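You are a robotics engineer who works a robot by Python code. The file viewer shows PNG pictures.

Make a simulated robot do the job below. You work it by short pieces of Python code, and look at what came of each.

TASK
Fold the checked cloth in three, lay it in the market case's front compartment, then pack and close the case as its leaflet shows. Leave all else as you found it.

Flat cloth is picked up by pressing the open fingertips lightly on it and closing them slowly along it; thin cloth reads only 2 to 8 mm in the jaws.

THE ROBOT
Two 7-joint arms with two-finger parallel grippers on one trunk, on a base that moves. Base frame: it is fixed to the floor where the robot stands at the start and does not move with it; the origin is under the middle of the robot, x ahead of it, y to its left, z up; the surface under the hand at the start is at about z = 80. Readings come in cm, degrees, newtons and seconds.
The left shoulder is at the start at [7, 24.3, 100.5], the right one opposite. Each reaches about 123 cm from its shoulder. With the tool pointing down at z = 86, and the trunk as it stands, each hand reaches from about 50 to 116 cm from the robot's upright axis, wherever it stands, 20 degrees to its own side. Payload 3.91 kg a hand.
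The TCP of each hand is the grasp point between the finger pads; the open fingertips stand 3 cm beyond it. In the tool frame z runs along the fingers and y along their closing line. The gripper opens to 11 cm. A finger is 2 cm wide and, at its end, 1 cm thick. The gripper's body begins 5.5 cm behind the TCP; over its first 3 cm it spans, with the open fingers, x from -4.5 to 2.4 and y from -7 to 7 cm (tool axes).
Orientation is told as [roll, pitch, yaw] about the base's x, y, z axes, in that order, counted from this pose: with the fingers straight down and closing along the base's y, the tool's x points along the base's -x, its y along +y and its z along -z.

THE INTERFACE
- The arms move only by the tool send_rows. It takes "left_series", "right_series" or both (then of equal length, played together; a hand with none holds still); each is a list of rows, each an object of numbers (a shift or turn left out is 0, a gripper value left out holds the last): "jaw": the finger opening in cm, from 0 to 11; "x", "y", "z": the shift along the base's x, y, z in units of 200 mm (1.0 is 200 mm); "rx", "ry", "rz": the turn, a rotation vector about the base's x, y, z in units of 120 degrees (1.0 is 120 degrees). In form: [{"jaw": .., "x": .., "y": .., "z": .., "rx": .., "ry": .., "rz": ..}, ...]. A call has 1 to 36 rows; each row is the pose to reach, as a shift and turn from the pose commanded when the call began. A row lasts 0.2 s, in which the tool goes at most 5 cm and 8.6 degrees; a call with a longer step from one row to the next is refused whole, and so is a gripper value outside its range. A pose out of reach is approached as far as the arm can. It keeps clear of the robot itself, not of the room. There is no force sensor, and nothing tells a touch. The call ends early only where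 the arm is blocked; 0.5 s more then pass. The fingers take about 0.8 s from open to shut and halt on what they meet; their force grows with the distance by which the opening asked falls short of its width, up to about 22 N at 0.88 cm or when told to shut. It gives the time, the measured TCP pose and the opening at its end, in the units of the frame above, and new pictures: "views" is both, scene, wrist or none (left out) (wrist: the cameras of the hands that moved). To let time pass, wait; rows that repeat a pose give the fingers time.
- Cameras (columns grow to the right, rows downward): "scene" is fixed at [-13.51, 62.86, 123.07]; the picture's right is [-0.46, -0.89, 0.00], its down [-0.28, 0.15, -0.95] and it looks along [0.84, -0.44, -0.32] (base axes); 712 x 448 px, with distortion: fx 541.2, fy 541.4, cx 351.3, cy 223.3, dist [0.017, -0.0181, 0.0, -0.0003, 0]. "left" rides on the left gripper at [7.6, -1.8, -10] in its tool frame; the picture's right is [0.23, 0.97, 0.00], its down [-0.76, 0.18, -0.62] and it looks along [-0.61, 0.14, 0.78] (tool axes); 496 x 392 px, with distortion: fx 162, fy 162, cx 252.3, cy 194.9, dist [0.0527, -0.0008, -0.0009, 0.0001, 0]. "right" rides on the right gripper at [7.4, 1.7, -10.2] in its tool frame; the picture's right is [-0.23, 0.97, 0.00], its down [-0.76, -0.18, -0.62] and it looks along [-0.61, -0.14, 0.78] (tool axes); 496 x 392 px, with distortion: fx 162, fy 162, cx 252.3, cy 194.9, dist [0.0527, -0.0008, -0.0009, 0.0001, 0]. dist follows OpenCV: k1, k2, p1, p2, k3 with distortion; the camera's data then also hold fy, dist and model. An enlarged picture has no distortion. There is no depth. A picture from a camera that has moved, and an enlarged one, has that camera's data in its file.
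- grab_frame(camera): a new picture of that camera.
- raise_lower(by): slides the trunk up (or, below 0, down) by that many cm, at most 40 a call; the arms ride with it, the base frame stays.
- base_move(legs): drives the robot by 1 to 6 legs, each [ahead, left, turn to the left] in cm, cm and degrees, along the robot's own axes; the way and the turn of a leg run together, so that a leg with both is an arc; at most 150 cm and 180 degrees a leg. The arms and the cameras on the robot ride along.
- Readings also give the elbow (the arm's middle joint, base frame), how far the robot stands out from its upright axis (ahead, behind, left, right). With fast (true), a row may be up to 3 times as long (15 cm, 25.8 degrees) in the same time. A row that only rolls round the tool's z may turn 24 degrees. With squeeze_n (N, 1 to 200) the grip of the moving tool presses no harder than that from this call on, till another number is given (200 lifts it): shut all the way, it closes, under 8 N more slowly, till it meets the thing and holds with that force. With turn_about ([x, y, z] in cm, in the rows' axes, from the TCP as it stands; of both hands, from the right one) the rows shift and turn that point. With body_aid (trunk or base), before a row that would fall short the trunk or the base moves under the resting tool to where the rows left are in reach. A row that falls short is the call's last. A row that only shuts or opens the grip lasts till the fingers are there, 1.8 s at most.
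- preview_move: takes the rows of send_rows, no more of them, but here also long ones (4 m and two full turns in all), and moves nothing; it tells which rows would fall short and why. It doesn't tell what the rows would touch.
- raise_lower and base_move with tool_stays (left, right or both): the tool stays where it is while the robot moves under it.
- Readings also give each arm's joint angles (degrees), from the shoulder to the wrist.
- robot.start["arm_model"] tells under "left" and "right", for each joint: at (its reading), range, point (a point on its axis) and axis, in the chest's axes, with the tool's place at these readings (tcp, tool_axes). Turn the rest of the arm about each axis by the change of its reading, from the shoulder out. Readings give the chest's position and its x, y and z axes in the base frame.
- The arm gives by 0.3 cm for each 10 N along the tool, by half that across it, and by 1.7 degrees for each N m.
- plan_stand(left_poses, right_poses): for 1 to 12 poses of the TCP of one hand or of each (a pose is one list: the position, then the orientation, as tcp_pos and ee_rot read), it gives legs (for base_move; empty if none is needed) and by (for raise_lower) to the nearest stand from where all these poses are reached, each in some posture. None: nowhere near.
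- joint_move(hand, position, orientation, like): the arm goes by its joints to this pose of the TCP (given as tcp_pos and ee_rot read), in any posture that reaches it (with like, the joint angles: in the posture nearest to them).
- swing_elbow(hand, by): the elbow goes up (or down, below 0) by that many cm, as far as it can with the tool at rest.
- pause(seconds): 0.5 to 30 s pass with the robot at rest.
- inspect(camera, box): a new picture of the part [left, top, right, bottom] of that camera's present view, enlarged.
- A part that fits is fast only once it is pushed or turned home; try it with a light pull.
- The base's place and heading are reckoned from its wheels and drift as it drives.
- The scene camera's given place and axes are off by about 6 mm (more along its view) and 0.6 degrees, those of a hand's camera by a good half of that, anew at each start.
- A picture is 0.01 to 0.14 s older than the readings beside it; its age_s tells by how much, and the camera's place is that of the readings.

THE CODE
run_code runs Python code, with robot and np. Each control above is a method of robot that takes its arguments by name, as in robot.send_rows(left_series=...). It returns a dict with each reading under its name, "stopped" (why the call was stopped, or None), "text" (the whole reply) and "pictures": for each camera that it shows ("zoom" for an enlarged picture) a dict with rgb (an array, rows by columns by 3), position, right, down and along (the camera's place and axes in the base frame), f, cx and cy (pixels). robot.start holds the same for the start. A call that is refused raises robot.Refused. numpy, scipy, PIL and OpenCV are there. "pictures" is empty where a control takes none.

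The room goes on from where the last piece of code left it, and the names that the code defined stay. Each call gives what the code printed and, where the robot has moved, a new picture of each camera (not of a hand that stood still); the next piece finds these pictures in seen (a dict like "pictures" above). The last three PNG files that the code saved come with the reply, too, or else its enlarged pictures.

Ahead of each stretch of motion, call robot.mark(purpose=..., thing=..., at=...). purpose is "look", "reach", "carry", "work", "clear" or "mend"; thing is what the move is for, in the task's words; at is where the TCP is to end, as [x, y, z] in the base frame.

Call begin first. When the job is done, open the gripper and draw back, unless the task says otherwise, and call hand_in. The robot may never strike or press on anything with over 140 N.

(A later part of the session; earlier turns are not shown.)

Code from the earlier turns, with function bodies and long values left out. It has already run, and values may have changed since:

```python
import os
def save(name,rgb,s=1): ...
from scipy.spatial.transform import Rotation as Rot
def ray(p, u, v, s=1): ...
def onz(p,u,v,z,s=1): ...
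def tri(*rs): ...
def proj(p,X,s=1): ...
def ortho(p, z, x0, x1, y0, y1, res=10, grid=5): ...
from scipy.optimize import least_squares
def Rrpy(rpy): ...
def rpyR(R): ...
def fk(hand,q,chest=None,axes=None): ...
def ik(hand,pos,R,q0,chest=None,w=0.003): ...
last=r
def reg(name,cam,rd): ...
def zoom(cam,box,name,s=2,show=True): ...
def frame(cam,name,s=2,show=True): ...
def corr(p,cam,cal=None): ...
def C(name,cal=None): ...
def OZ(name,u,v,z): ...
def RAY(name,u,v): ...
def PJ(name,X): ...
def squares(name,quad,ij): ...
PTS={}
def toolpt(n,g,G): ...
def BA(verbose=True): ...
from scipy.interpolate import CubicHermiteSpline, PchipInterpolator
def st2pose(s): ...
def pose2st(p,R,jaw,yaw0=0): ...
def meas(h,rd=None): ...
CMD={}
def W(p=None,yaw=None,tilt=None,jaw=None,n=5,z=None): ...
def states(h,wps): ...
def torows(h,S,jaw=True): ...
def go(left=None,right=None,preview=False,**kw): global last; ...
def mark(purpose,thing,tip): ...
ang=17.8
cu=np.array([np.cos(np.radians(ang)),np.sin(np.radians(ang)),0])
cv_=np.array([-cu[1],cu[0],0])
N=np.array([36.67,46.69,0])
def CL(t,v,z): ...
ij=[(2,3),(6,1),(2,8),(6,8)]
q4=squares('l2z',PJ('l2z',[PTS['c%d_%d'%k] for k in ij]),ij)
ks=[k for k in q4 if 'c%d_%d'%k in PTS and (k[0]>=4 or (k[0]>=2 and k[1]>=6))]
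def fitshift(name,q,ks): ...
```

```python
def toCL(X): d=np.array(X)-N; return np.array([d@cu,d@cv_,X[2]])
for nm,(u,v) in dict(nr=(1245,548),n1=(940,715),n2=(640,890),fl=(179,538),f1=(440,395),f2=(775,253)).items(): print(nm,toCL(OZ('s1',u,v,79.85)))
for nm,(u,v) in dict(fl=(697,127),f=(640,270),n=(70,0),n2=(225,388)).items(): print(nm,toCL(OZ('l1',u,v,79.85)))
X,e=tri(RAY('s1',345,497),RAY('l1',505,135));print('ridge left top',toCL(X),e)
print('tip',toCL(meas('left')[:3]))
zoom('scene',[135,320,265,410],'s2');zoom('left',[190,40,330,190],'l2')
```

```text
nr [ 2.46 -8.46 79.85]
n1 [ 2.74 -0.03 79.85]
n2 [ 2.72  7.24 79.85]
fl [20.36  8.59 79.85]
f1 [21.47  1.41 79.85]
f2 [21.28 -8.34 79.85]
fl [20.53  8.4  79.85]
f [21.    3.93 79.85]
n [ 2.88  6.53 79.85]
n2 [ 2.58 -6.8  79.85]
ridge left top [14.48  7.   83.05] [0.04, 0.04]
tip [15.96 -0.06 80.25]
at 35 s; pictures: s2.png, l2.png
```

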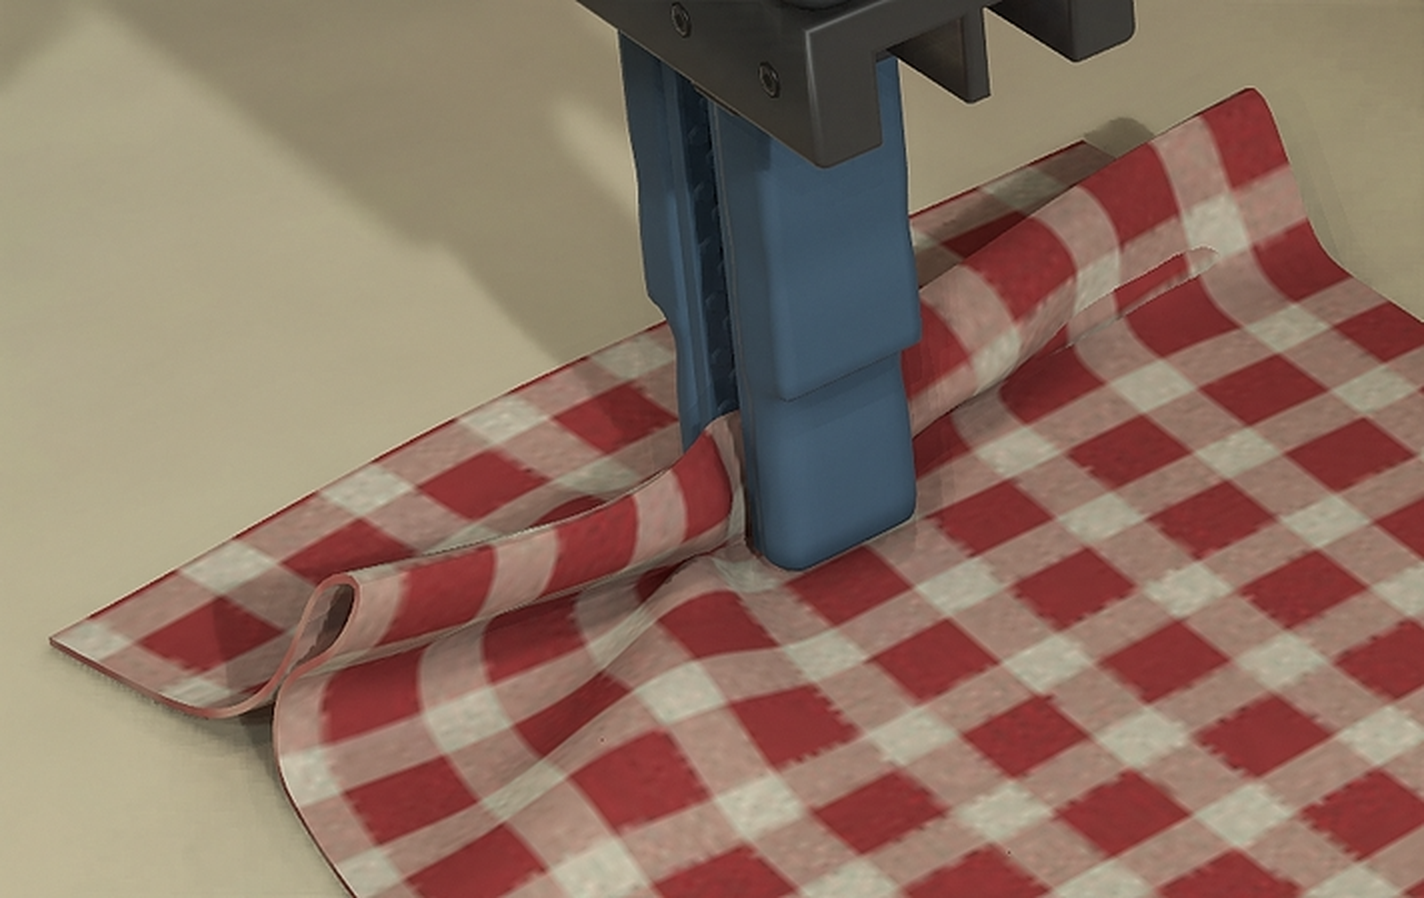

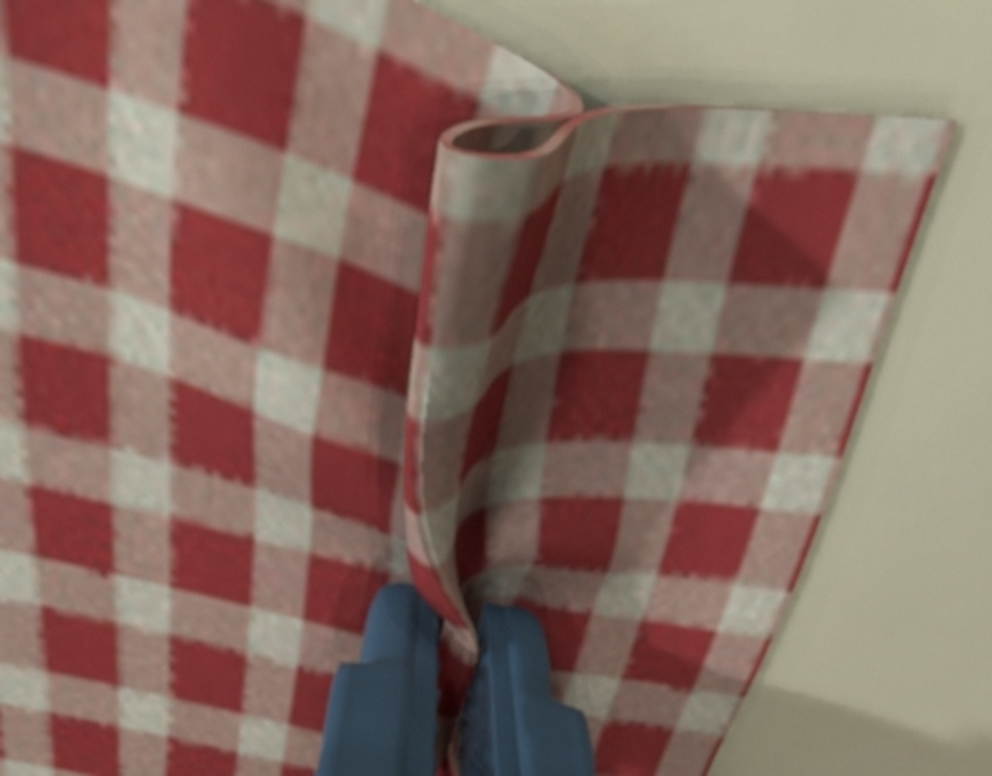

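```python
_torows=torows
def torows(h,S,jaw=True):
    rows,mx=_torows(h,S,jaw)
    # jaw steps of at least 0.35 cm, or none
    J=[r['jaw'] for r in rows]; cur=CMD[h][6]
    for i,r in enumerate(rows):
        j=J[i]
        if abs(j-cur)>1e-6:
            k=i;sg=np.sign(j-cur)
            while k+1<len(J) and (J[k+1]-J[k])*sg>1e-6: k+=1
            end=J[k]
            if abs(j-cur)>=0.35 or k==i:
                cur=end if abs(end-j)<0.35 else j
                for m in range(i,k+1):
                    if (J[m]-cur)*sg<0: J[m]=cur
        r['jaw']=float(cur)
        if cur==CMD[h][6] and all(q.get('jaw',cur)==cur for q in rows[:i]): r.pop('jaw')
    return rows,mx
def tv(a): return -a*cv_[:2]
mark('work','checked cloth',CL(6,0,81.6))
wp=[W(CL(15.2,0,82.5),tilt=tv(3),n=3),W(CL(13.2,0,84.2),tilt=tv(8),n=2),W(CL(10.7,0,84.8),tilt=tv(15),n=2),W(CL(8.4,0,84.1),tilt=tv(23),n=3)]
go(left=wp+[W(CL(6,0,81.6),tilt=tv(38),n=4),W(CL(1,0,88),tilt=tv(38),n=4)],preview=True)
go(left=wp)
zoom('scene',[110,290,345,448],'s1');frame('left','l1')
```

```text
left rows 18 max step [2.6 5. ]
every row is in reach
left cmd [ 44.67  49.26  84.1  -72.2    7.03 -21.9    0.  ] err [-0.11 -0.17  0.14 -0.04 -0.34 -0.    0.23] gap 0.23 q [18.6, 88.1, -67.7, 132.0, 23.0, -53.3, -0.8]
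t 37.1
at 37 s; pictures: scene, left, s1.png, l1.png
```

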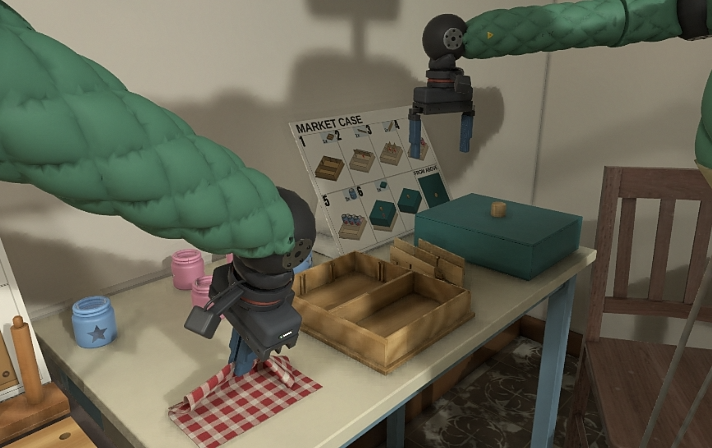

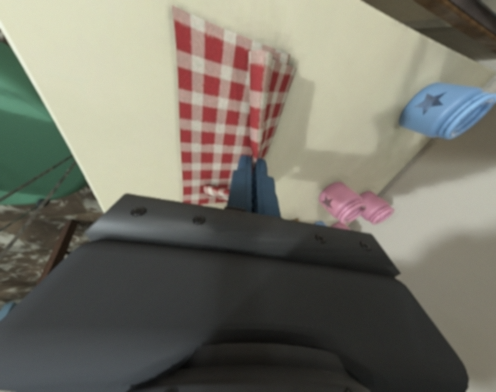

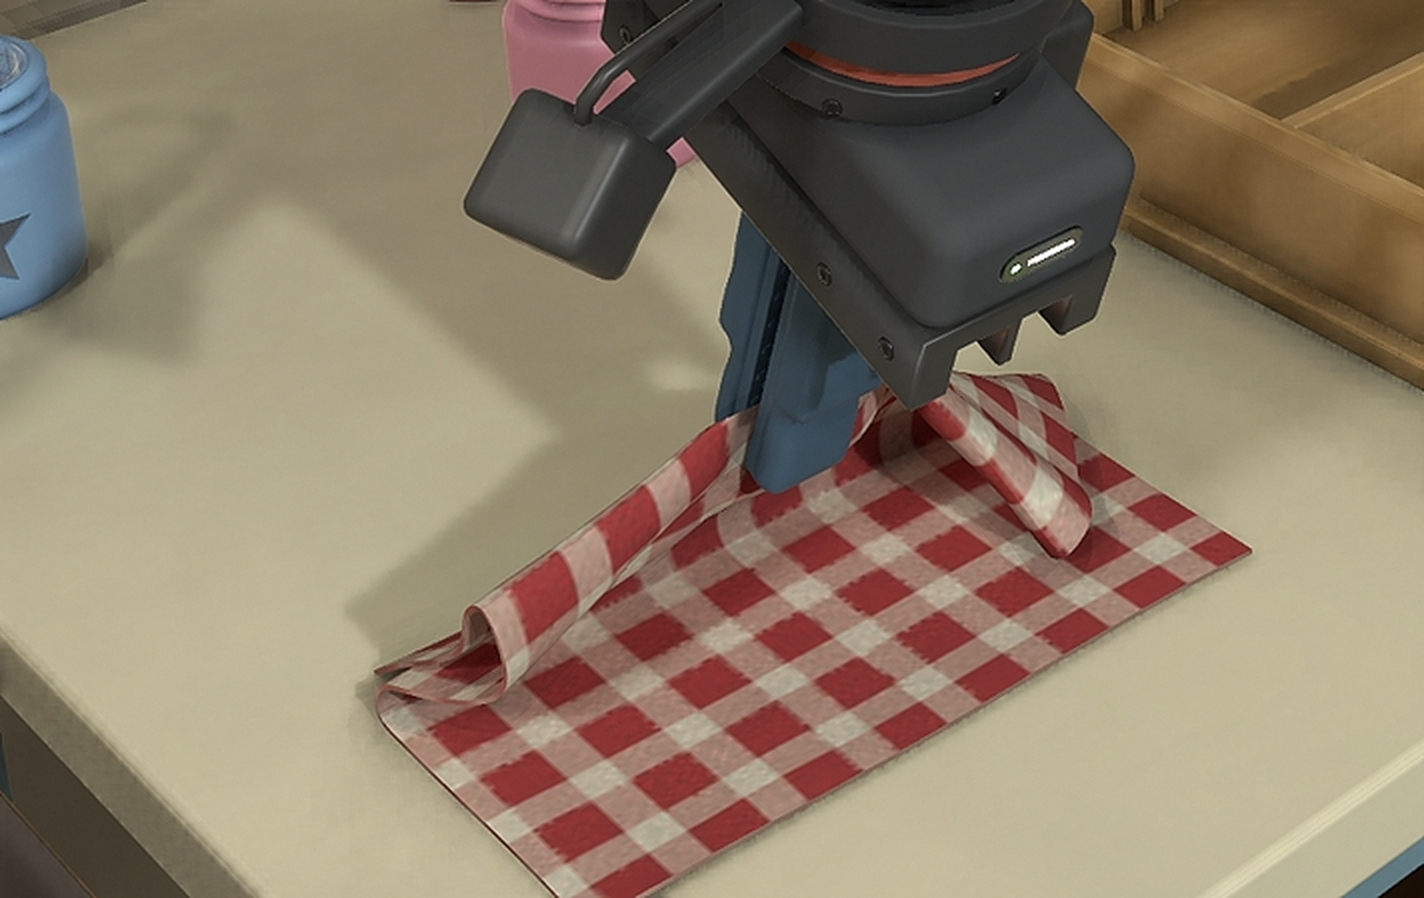

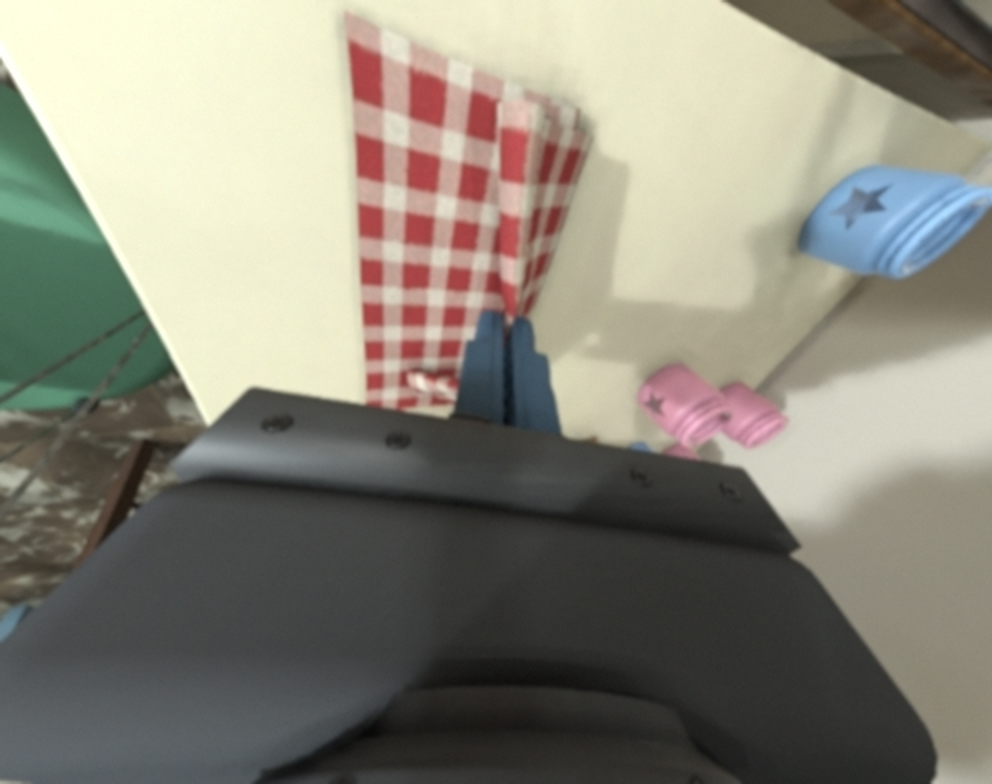

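```python
zoom('scene',[160,345,330,448],'s2');zoom('left',[165,0,320,170],'l2');zoom('left',[170,130,290,215],'l3')
for nm,(u,v) in dict(nr=(1252,550),creaseL=(380,705),Aedge=(375,670),rightend=(1068,557),creaseR=(1078,435)).items(): print(nm,toCL(OZ('s1',u,v,80.0)))
X,e=tri(RAY('s1',475,608),RAY('l1',515,100));print('ridge left top',toCL(X),e)
X,e=tri(RAY('s1',1068,555),RAY('l1',410,378));print('ridge right end',toCL(X),e)
```

```text
nr [ 2.14 -8.38 80.  ]
creaseL [11.34  8.24 80.  ]
Aedge [12.49  7.76 80.  ]
rightend [ 4.93 -5.27 80.  ]
creaseR [ 8.55 -8.5  80.  ]
ridge left top [ 6.6   7.89 84.7 ] [0.18, 0.18]
ridge right end [ 4.98 -5.47 80.14] [0.21, 0.21]
at 37 s; pictures: s2.png, l2.png, l3.png
```

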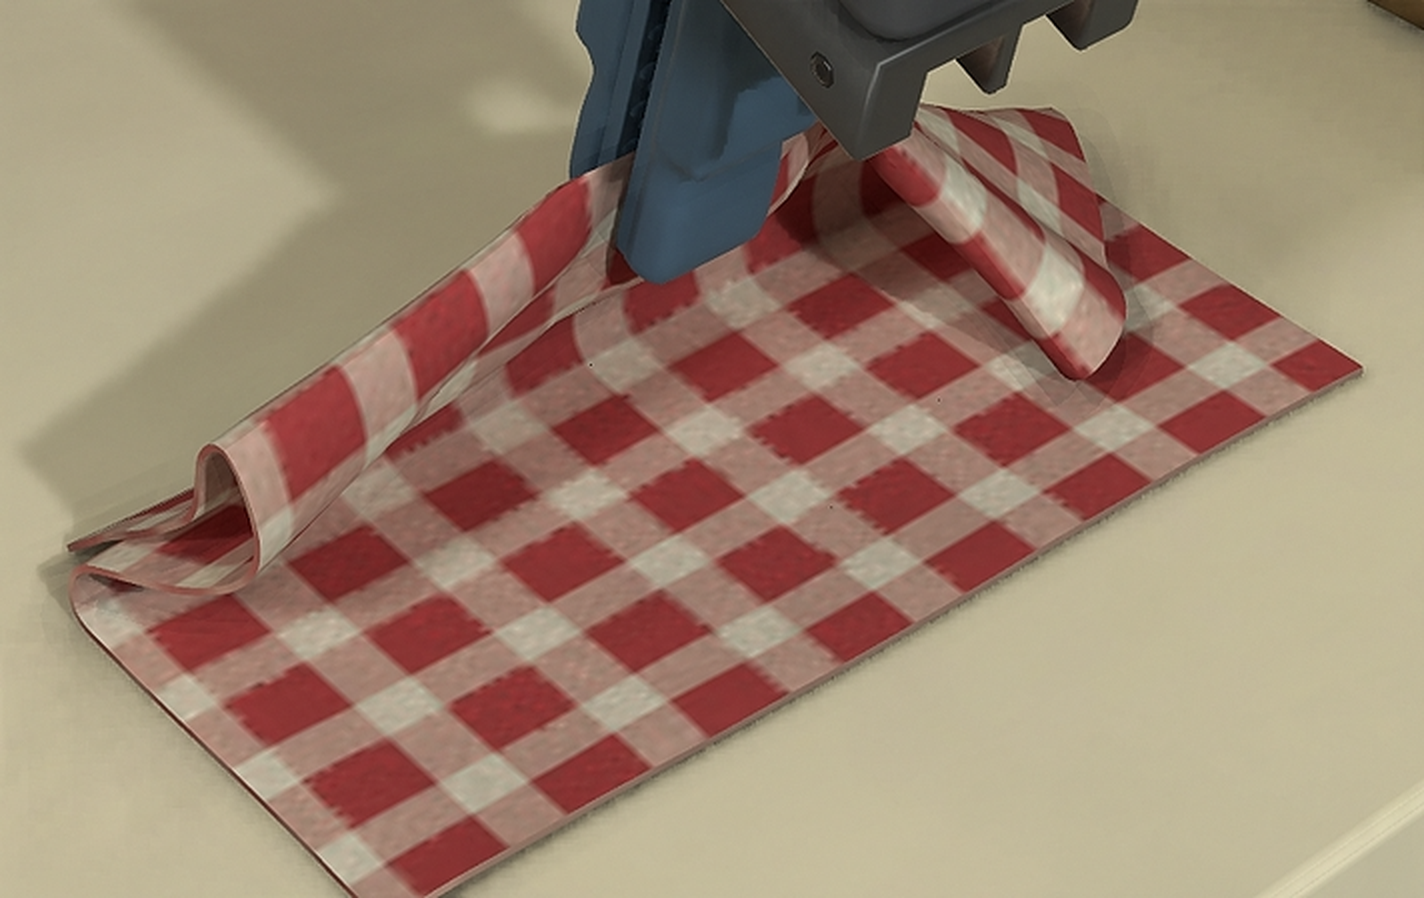

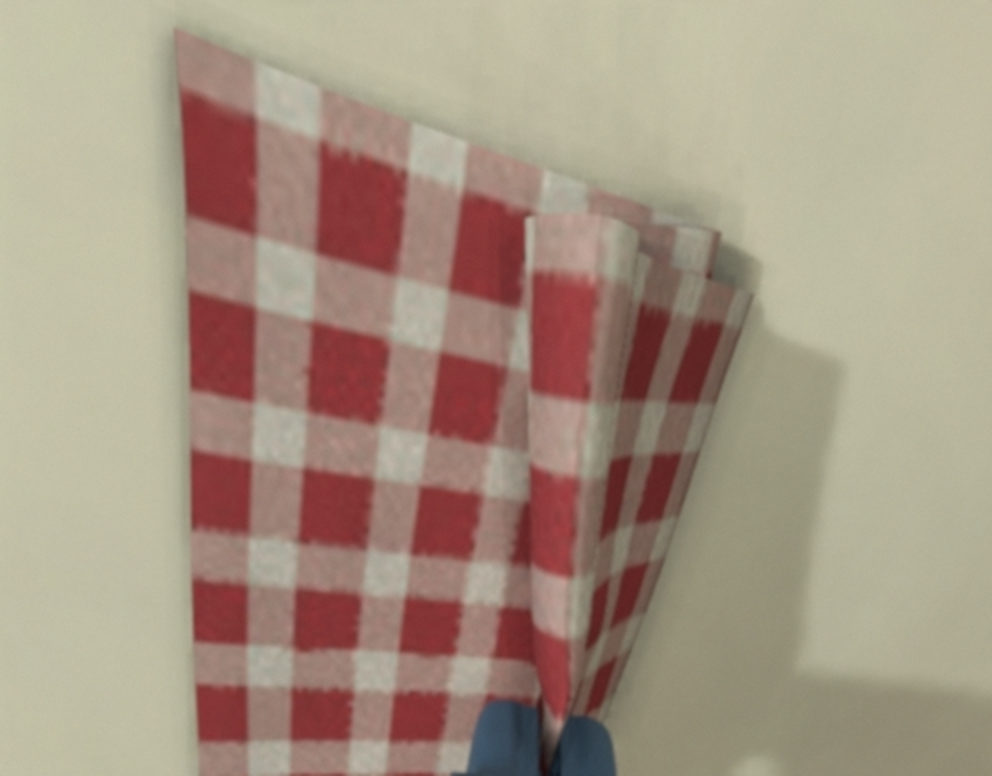

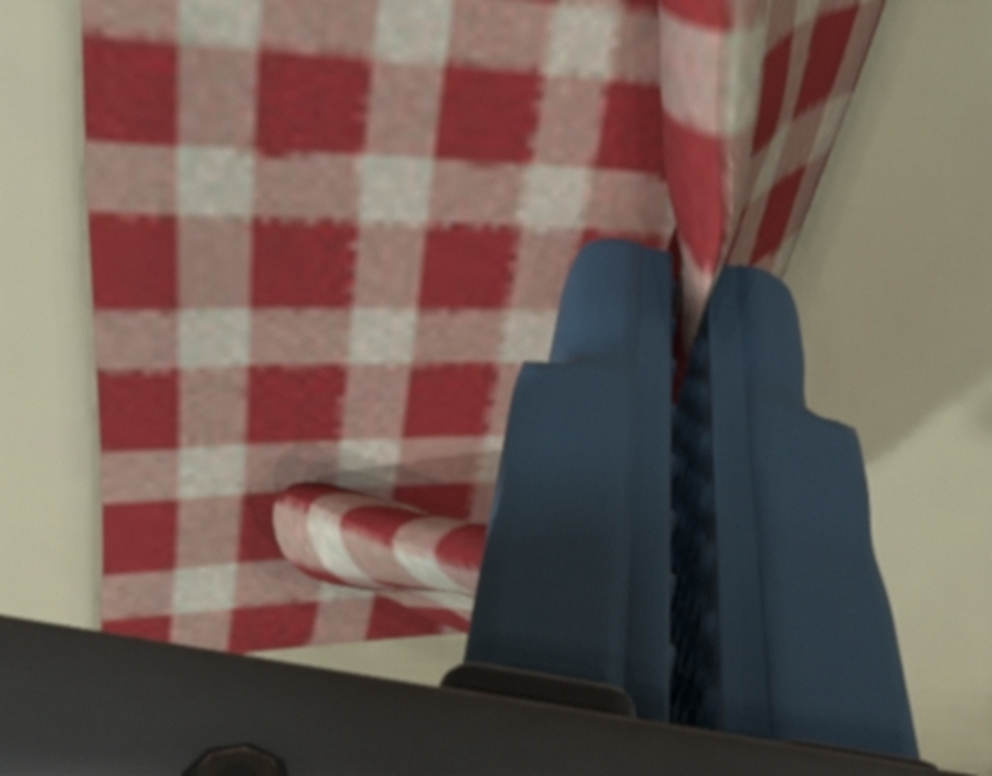

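```python
go(left=[W(CL(6.4,0.2,83.2),tilt=tv(33),n=4),W(CL(5.2,0.1,81.7),tilt=tv(42),n=5)])
zoom('scene',[160,345,330,448],'s2');zoom('left',[150,0,330,215],'l2')
```

```text
left cmd [ 41.59  48.37  81.7  -72.2   12.84 -39.99   0.  ] err [-0.15 -0.14  0.22 -0.26 -0.35  0.1   0.23] gap 0.23 q [10.0, 85.2, -73.0, 132.9, -16.1, -60.1, 22.7]
t 39.6
at 40 s; pictures: scene, left, s2.png, l2.png
```

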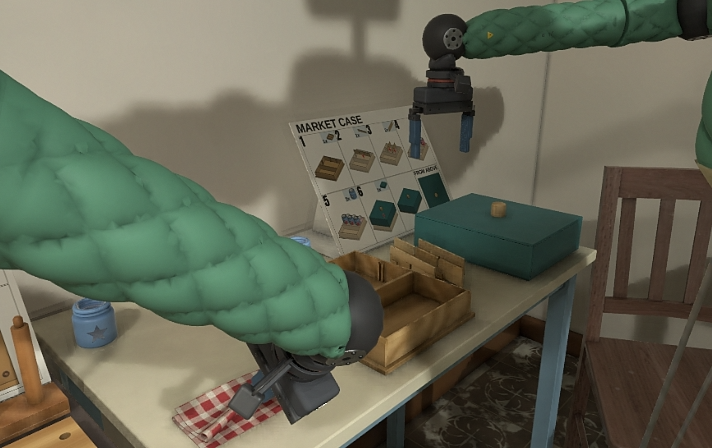

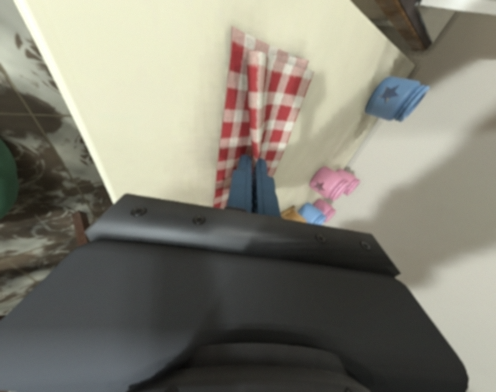

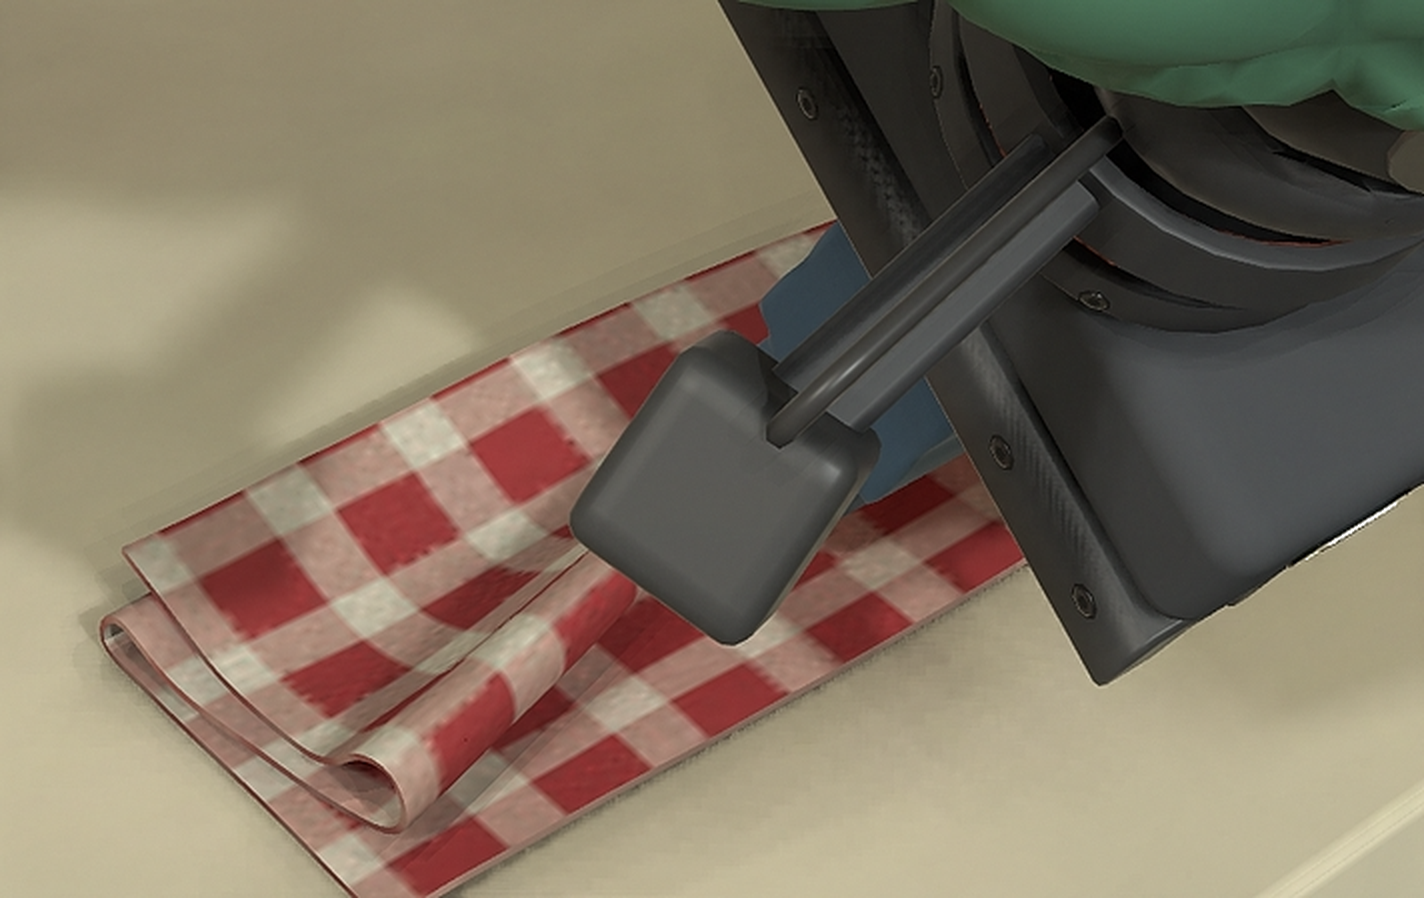

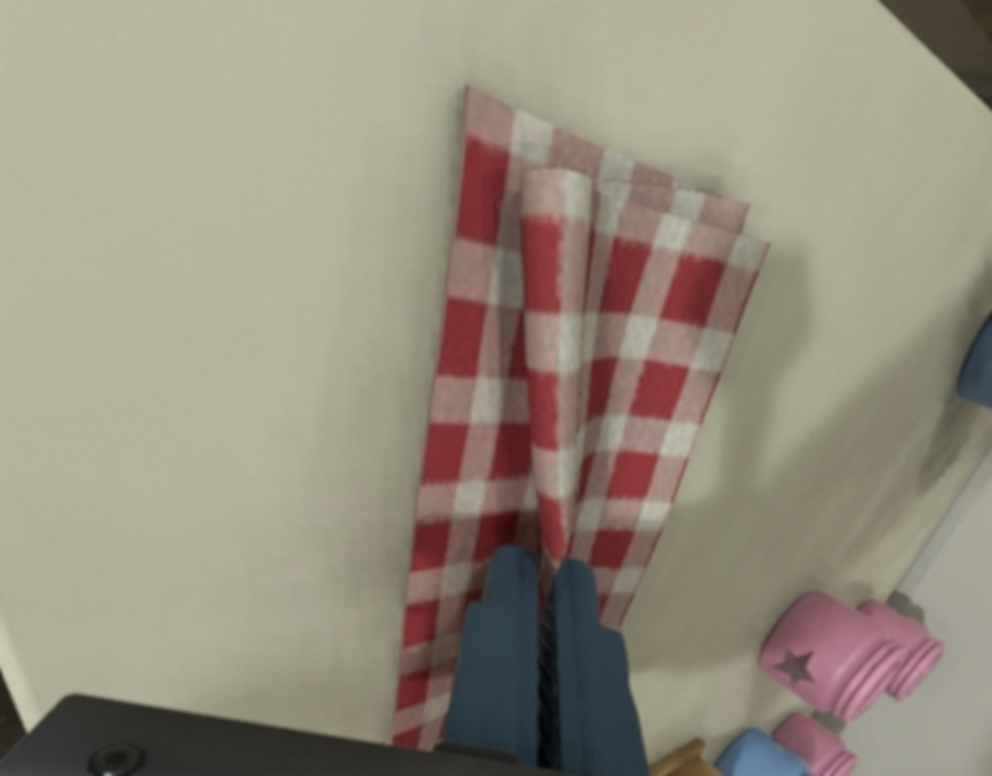

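```python
for nm,(a,b) in dict(crease=((103,630),(748,205)),Aedge=((123,551),(769,243)),ridge=((403,800),(525,172))).items():
    X,e=tri(RAY('s2',*a),RAY('l2',*b));print(nm,toCL(X),e)
print('near corner',toCL(OZ('l2',467,86,79.85)),toCL(OZ('l2',392,740,79.85)))
print('tip',toCL(meas('left')[:3]))
zoom('left',[195,150,300,220],'l3')
```

```text
crease [10.27  8.38 80.31] [0.18, 0.18]
Aedge [10.5   7.83 81.13] [0.11, 0.11]
ridge [ 3.37  7.63 80.84] [0.04, 0.04]
near corner [ 2.83  8.44 79.85] [ 2.81 -5.71 79.85]
tip [ 5.01  0.02 81.92]
at 40 s; pictures: l3.png
```

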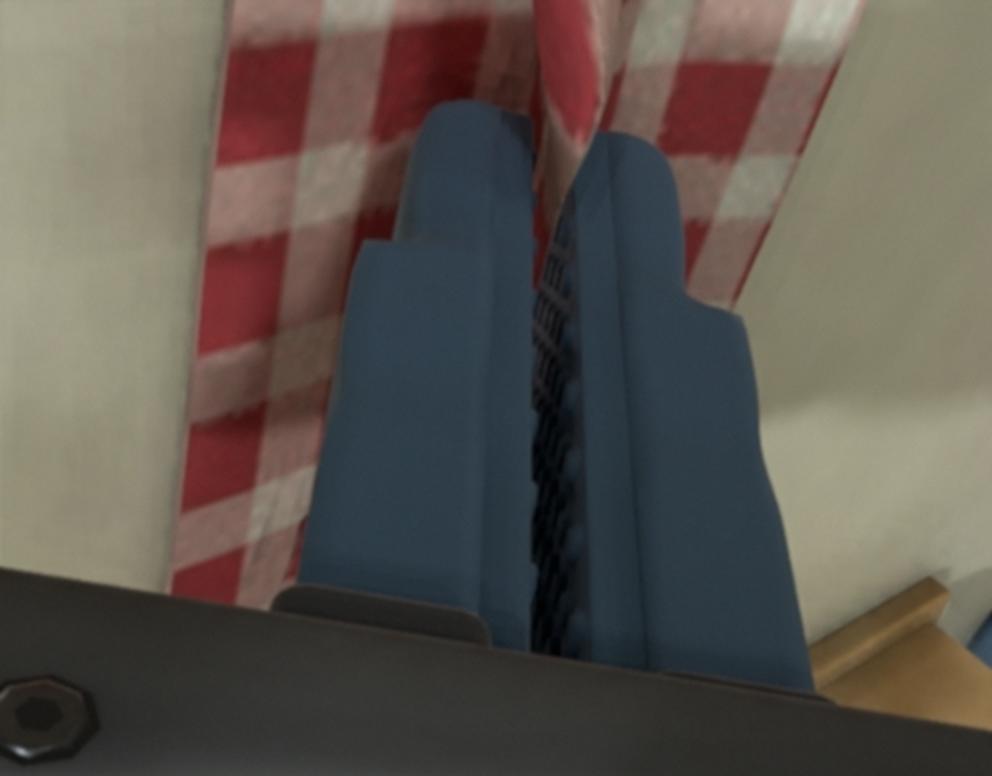

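```python
mark('clear','checked cloth',CL(6.6,0,87))
go(left=[W(CL(5.0,0.1,81.55),jaw=1.3,n=3),W(CL(2.4,0.1,83.2),jaw=1.7,n=4),W(CL(2.5,0,86),tilt=tv(28),n=3),W(CL(6.6,0,87.5),tilt=[0.3,0],jaw=5,n=6)])
zoom('scene',[160,345,330,448],'s2');zoom('left',[150,0,330,215],'l2')
```

```text
left cmd [ 42.95  48.71  87.5  -72.2    0.3    0.     5.  ] err [-0.07 -0.08  0.14 -0.2  -0.52  0.03  0.07] gap 5.07 q [21.0, 88.5, -59.5, 129.7, 61.7, -62.1, -24.6]
t 43.4
at 43 s; pictures: scene, left, s2.png, l2.png
```

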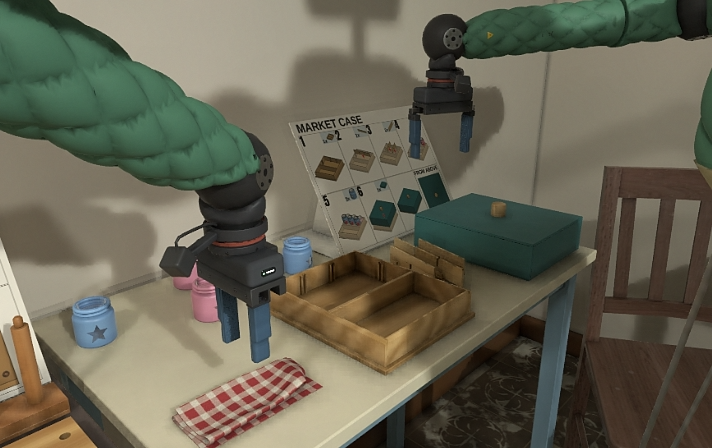

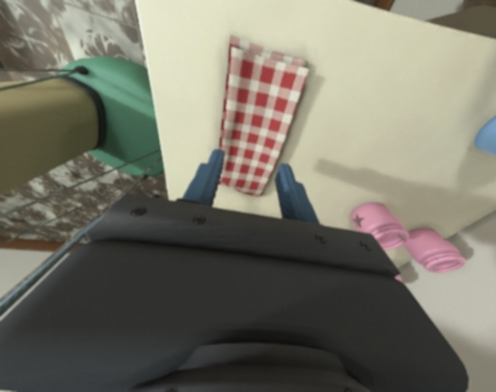

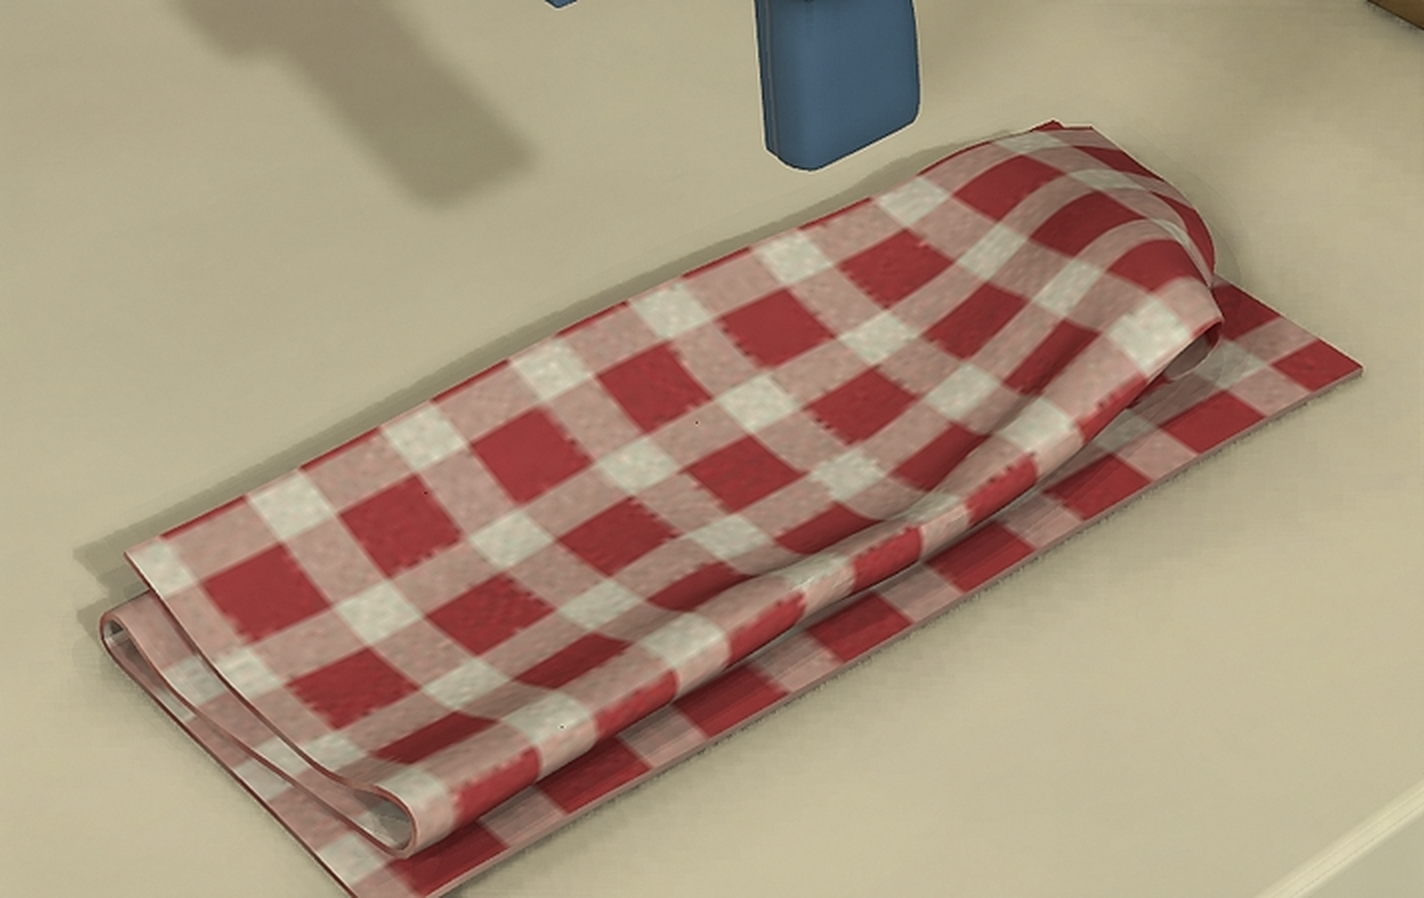

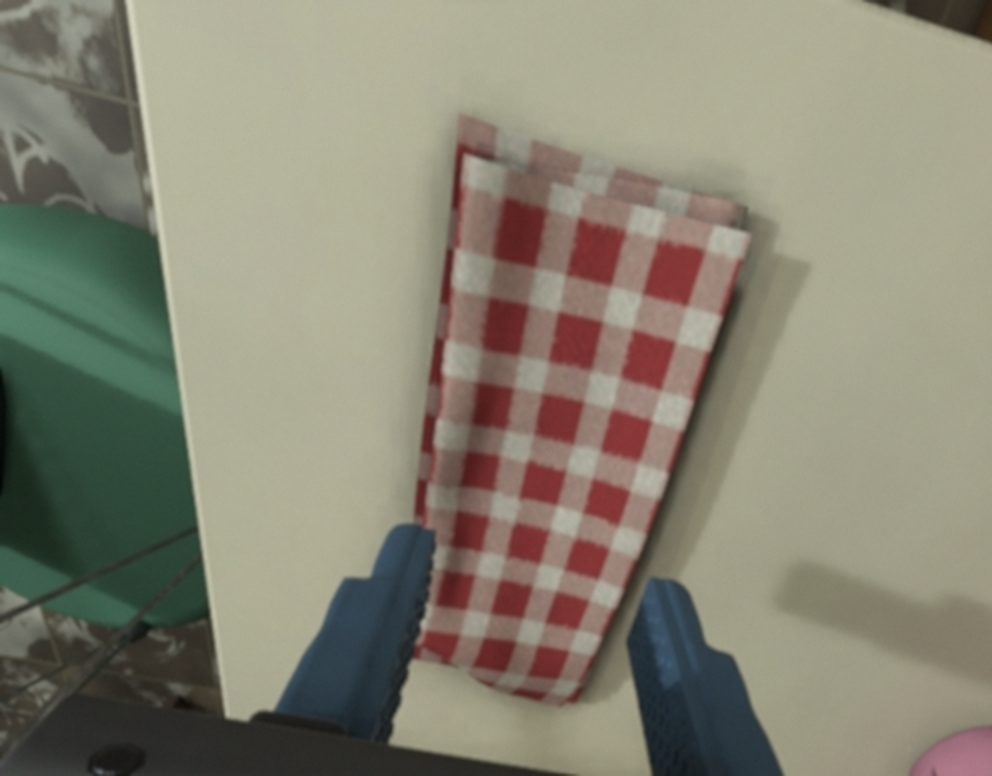

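```python
for nm,(a,b) in dict(crease=((103,630),(746,207)),Aedge=((125,553),(749,235)),ridge=((410,825),(465,157)),Aright=((1055,122),(575,702))).items():
    X,e=tri(RAY('s2',*a),RAY('l2',*b));print(nm,toCL(X),e)
mark('reach','checked cloth',CL(6.8,5.2,80.4))
go(left=[W(CL(6.8,5.2,82.5),yaw=ang,jaw=4,tilt=[0.3,0],n=14),W(z=80.1,n=4)])
zoom('scene',[160,345,330,448],'s2');zoom('left',[130,40,370,215],'l2')
```

```text
crease [10.41  8.35 79.99] [0.03, 0.03]
Aedge [10.5   7.81 80.95] [0.0, 0.0]
ridge [ 3.01  7.69 80.67] [0.04, 0.04]
Aright [10.27 -8.82 80.5 ] [0.02, 0.02]
left rows 18 max step [0.8 8.9]
Traceback (most recent call last):
  File "code25", line 4, in <module>
    go(left=[W(CL(6.8,5.2,82.5),yaw=ang,jaw=4,tilt=[0.3,0],n=14),W(z=80.1,n=4)])
    ~~^^^^^^^^^^^^^^^^^^^^^^^^^^^^^^^^^^^^^^^^^^^^^^^^^^^^^^^^^^^^^^^^^^^^^^^^^^
  File "code13", line 53, in go
    r=robot.send_rows(**a,**kw); last=r
Refused: row 6 steps farther than a row can; nothing moved
at 43 s; pictures: scene
```

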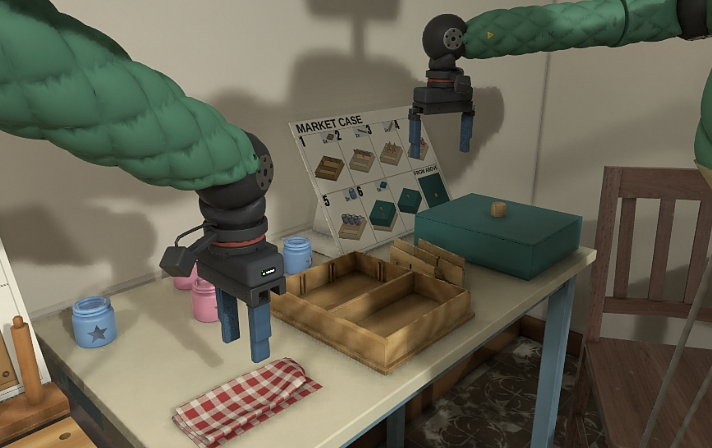

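```python
def states(h,wps,vmax=4.6,wmax=8.2):
    S=[CMD[h].copy()];T=[0]
    for w in wps:
        s=S[-1].copy()
        if w['p'] is not None: s[:len(w['p'])]=w['p']
        if w['z'] is not None: s[2]=w['z']
        if w['yaw'] is not None: s[3]=w['yaw']
        if w['tilt'] is not None: s[4:6]=w['tilt'][:2]
        if w['jaw'] is not None: s[6]=w['jaw']
        S.append(s);T.append(T[-1]+w['n'])
    S=np.array(S);T=np.array(T,float)
    d=PchipInterpolator(T,S).derivative()(T); d[0]*=0.3;d[-1]*=0.2
    sp=CubicHermiteSpline(T,S,d)
    tt=np.linspace(0,T[-1],int(T[-1])*10+1); PP=[st2pose(s) for s in sp(tt)]
    c=[max(0.1,np.linalg.norm(b[0]-a[0])/vmax,np.degrees(Rot.from_matrix(b[1]@a[1].T).magnitude())/wmax) for a,b in zip(PP,PP[1:])]
    c=np.r_[0,np.cumsum(c)]; n=int(np.ceil(c[-1]-1e-6))
    out=sp(np.interp(np.linspace(0,c[-1],n+1)[1:],c,tt)); out[-1]=S[-1]
    return out
mark('reach','checked cloth',CL(6.8,5.2,80.4))
go(left=[W(CL(6.8,5.2,82.5),yaw=ang,jaw=4,tilt=[0.3,0],n=13),W(z=80.1,n=4)])
zoom('scene',[160,345,330,448],'s2');zoom('left',[130,40,370,215],'l2')
```

```text
left cmd [41.55 53.72 80.1  17.8   0.3   0.    4.  ] err [ 0.01 -0.17  0.25 -0.2   0.05  0.22 -0.03] gap 3.97 q [15.3, 87.6, -61.0, 122.1, 58.6, -54.4, 61.8]
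t 48.0
at 48 s; pictures: scene, left, s2.png, l2.png
```

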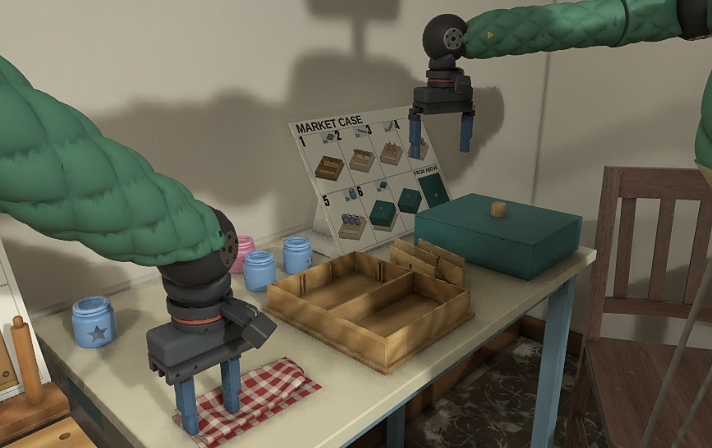

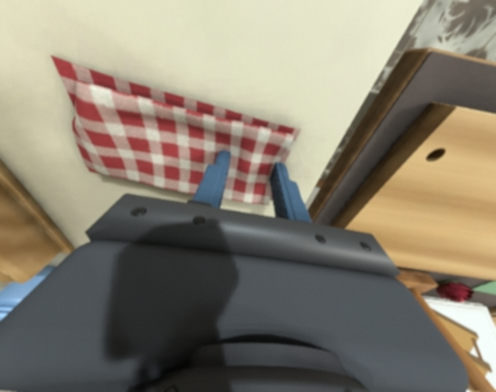

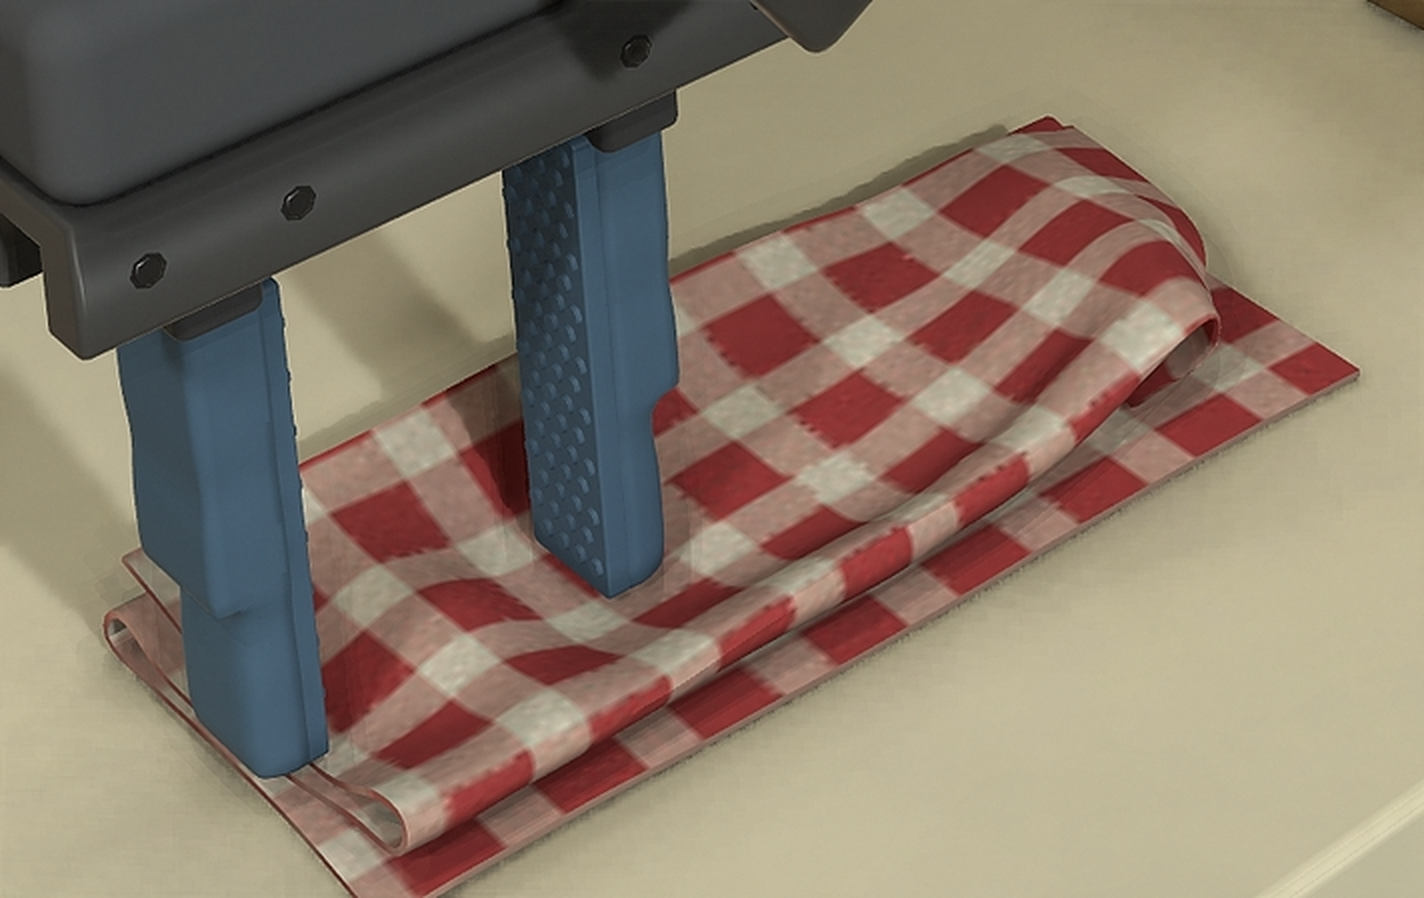

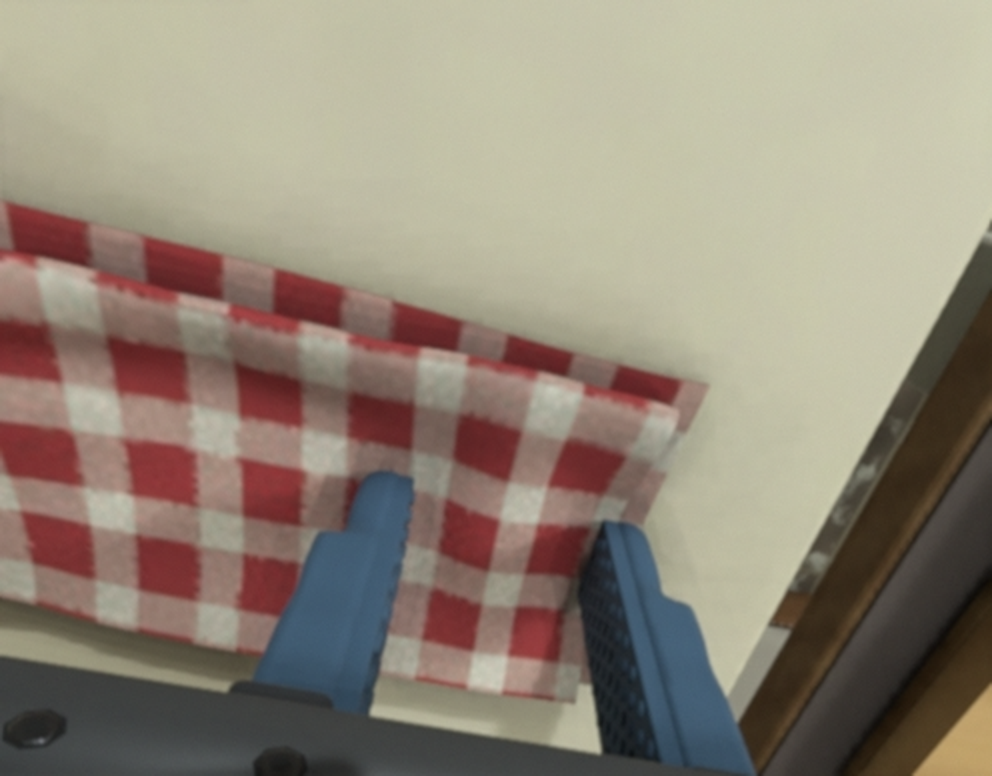

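```python
mark('work','checked cloth',CL(6.8,5.2,80.4))
S=np.repeat(CMD['left'][None],12,0); S[:,2]=np.r_[80.0,np.linspace(79.95,79.98,11)]; S[:,6]=np.r_[4,np.linspace(3.6,0,10),0]
go(left=S)
zoom('scene',[160,345,330,448],'s2');zoom('left',[130,40,370,215],'l2')
```

```text
left cmd [41.55 53.72 79.98 17.8   0.3   0.    0.  ] err [ 0.02 -0.15  0.32 -0.2   0.01 -0.32  0.49] gap 0.49 q [15.1, 87.7, -61.1, 122.1, 58.1, -53.7, 62.0]
t 57.0
at 57 s; pictures: scene, left, s2.png, l2.png
```

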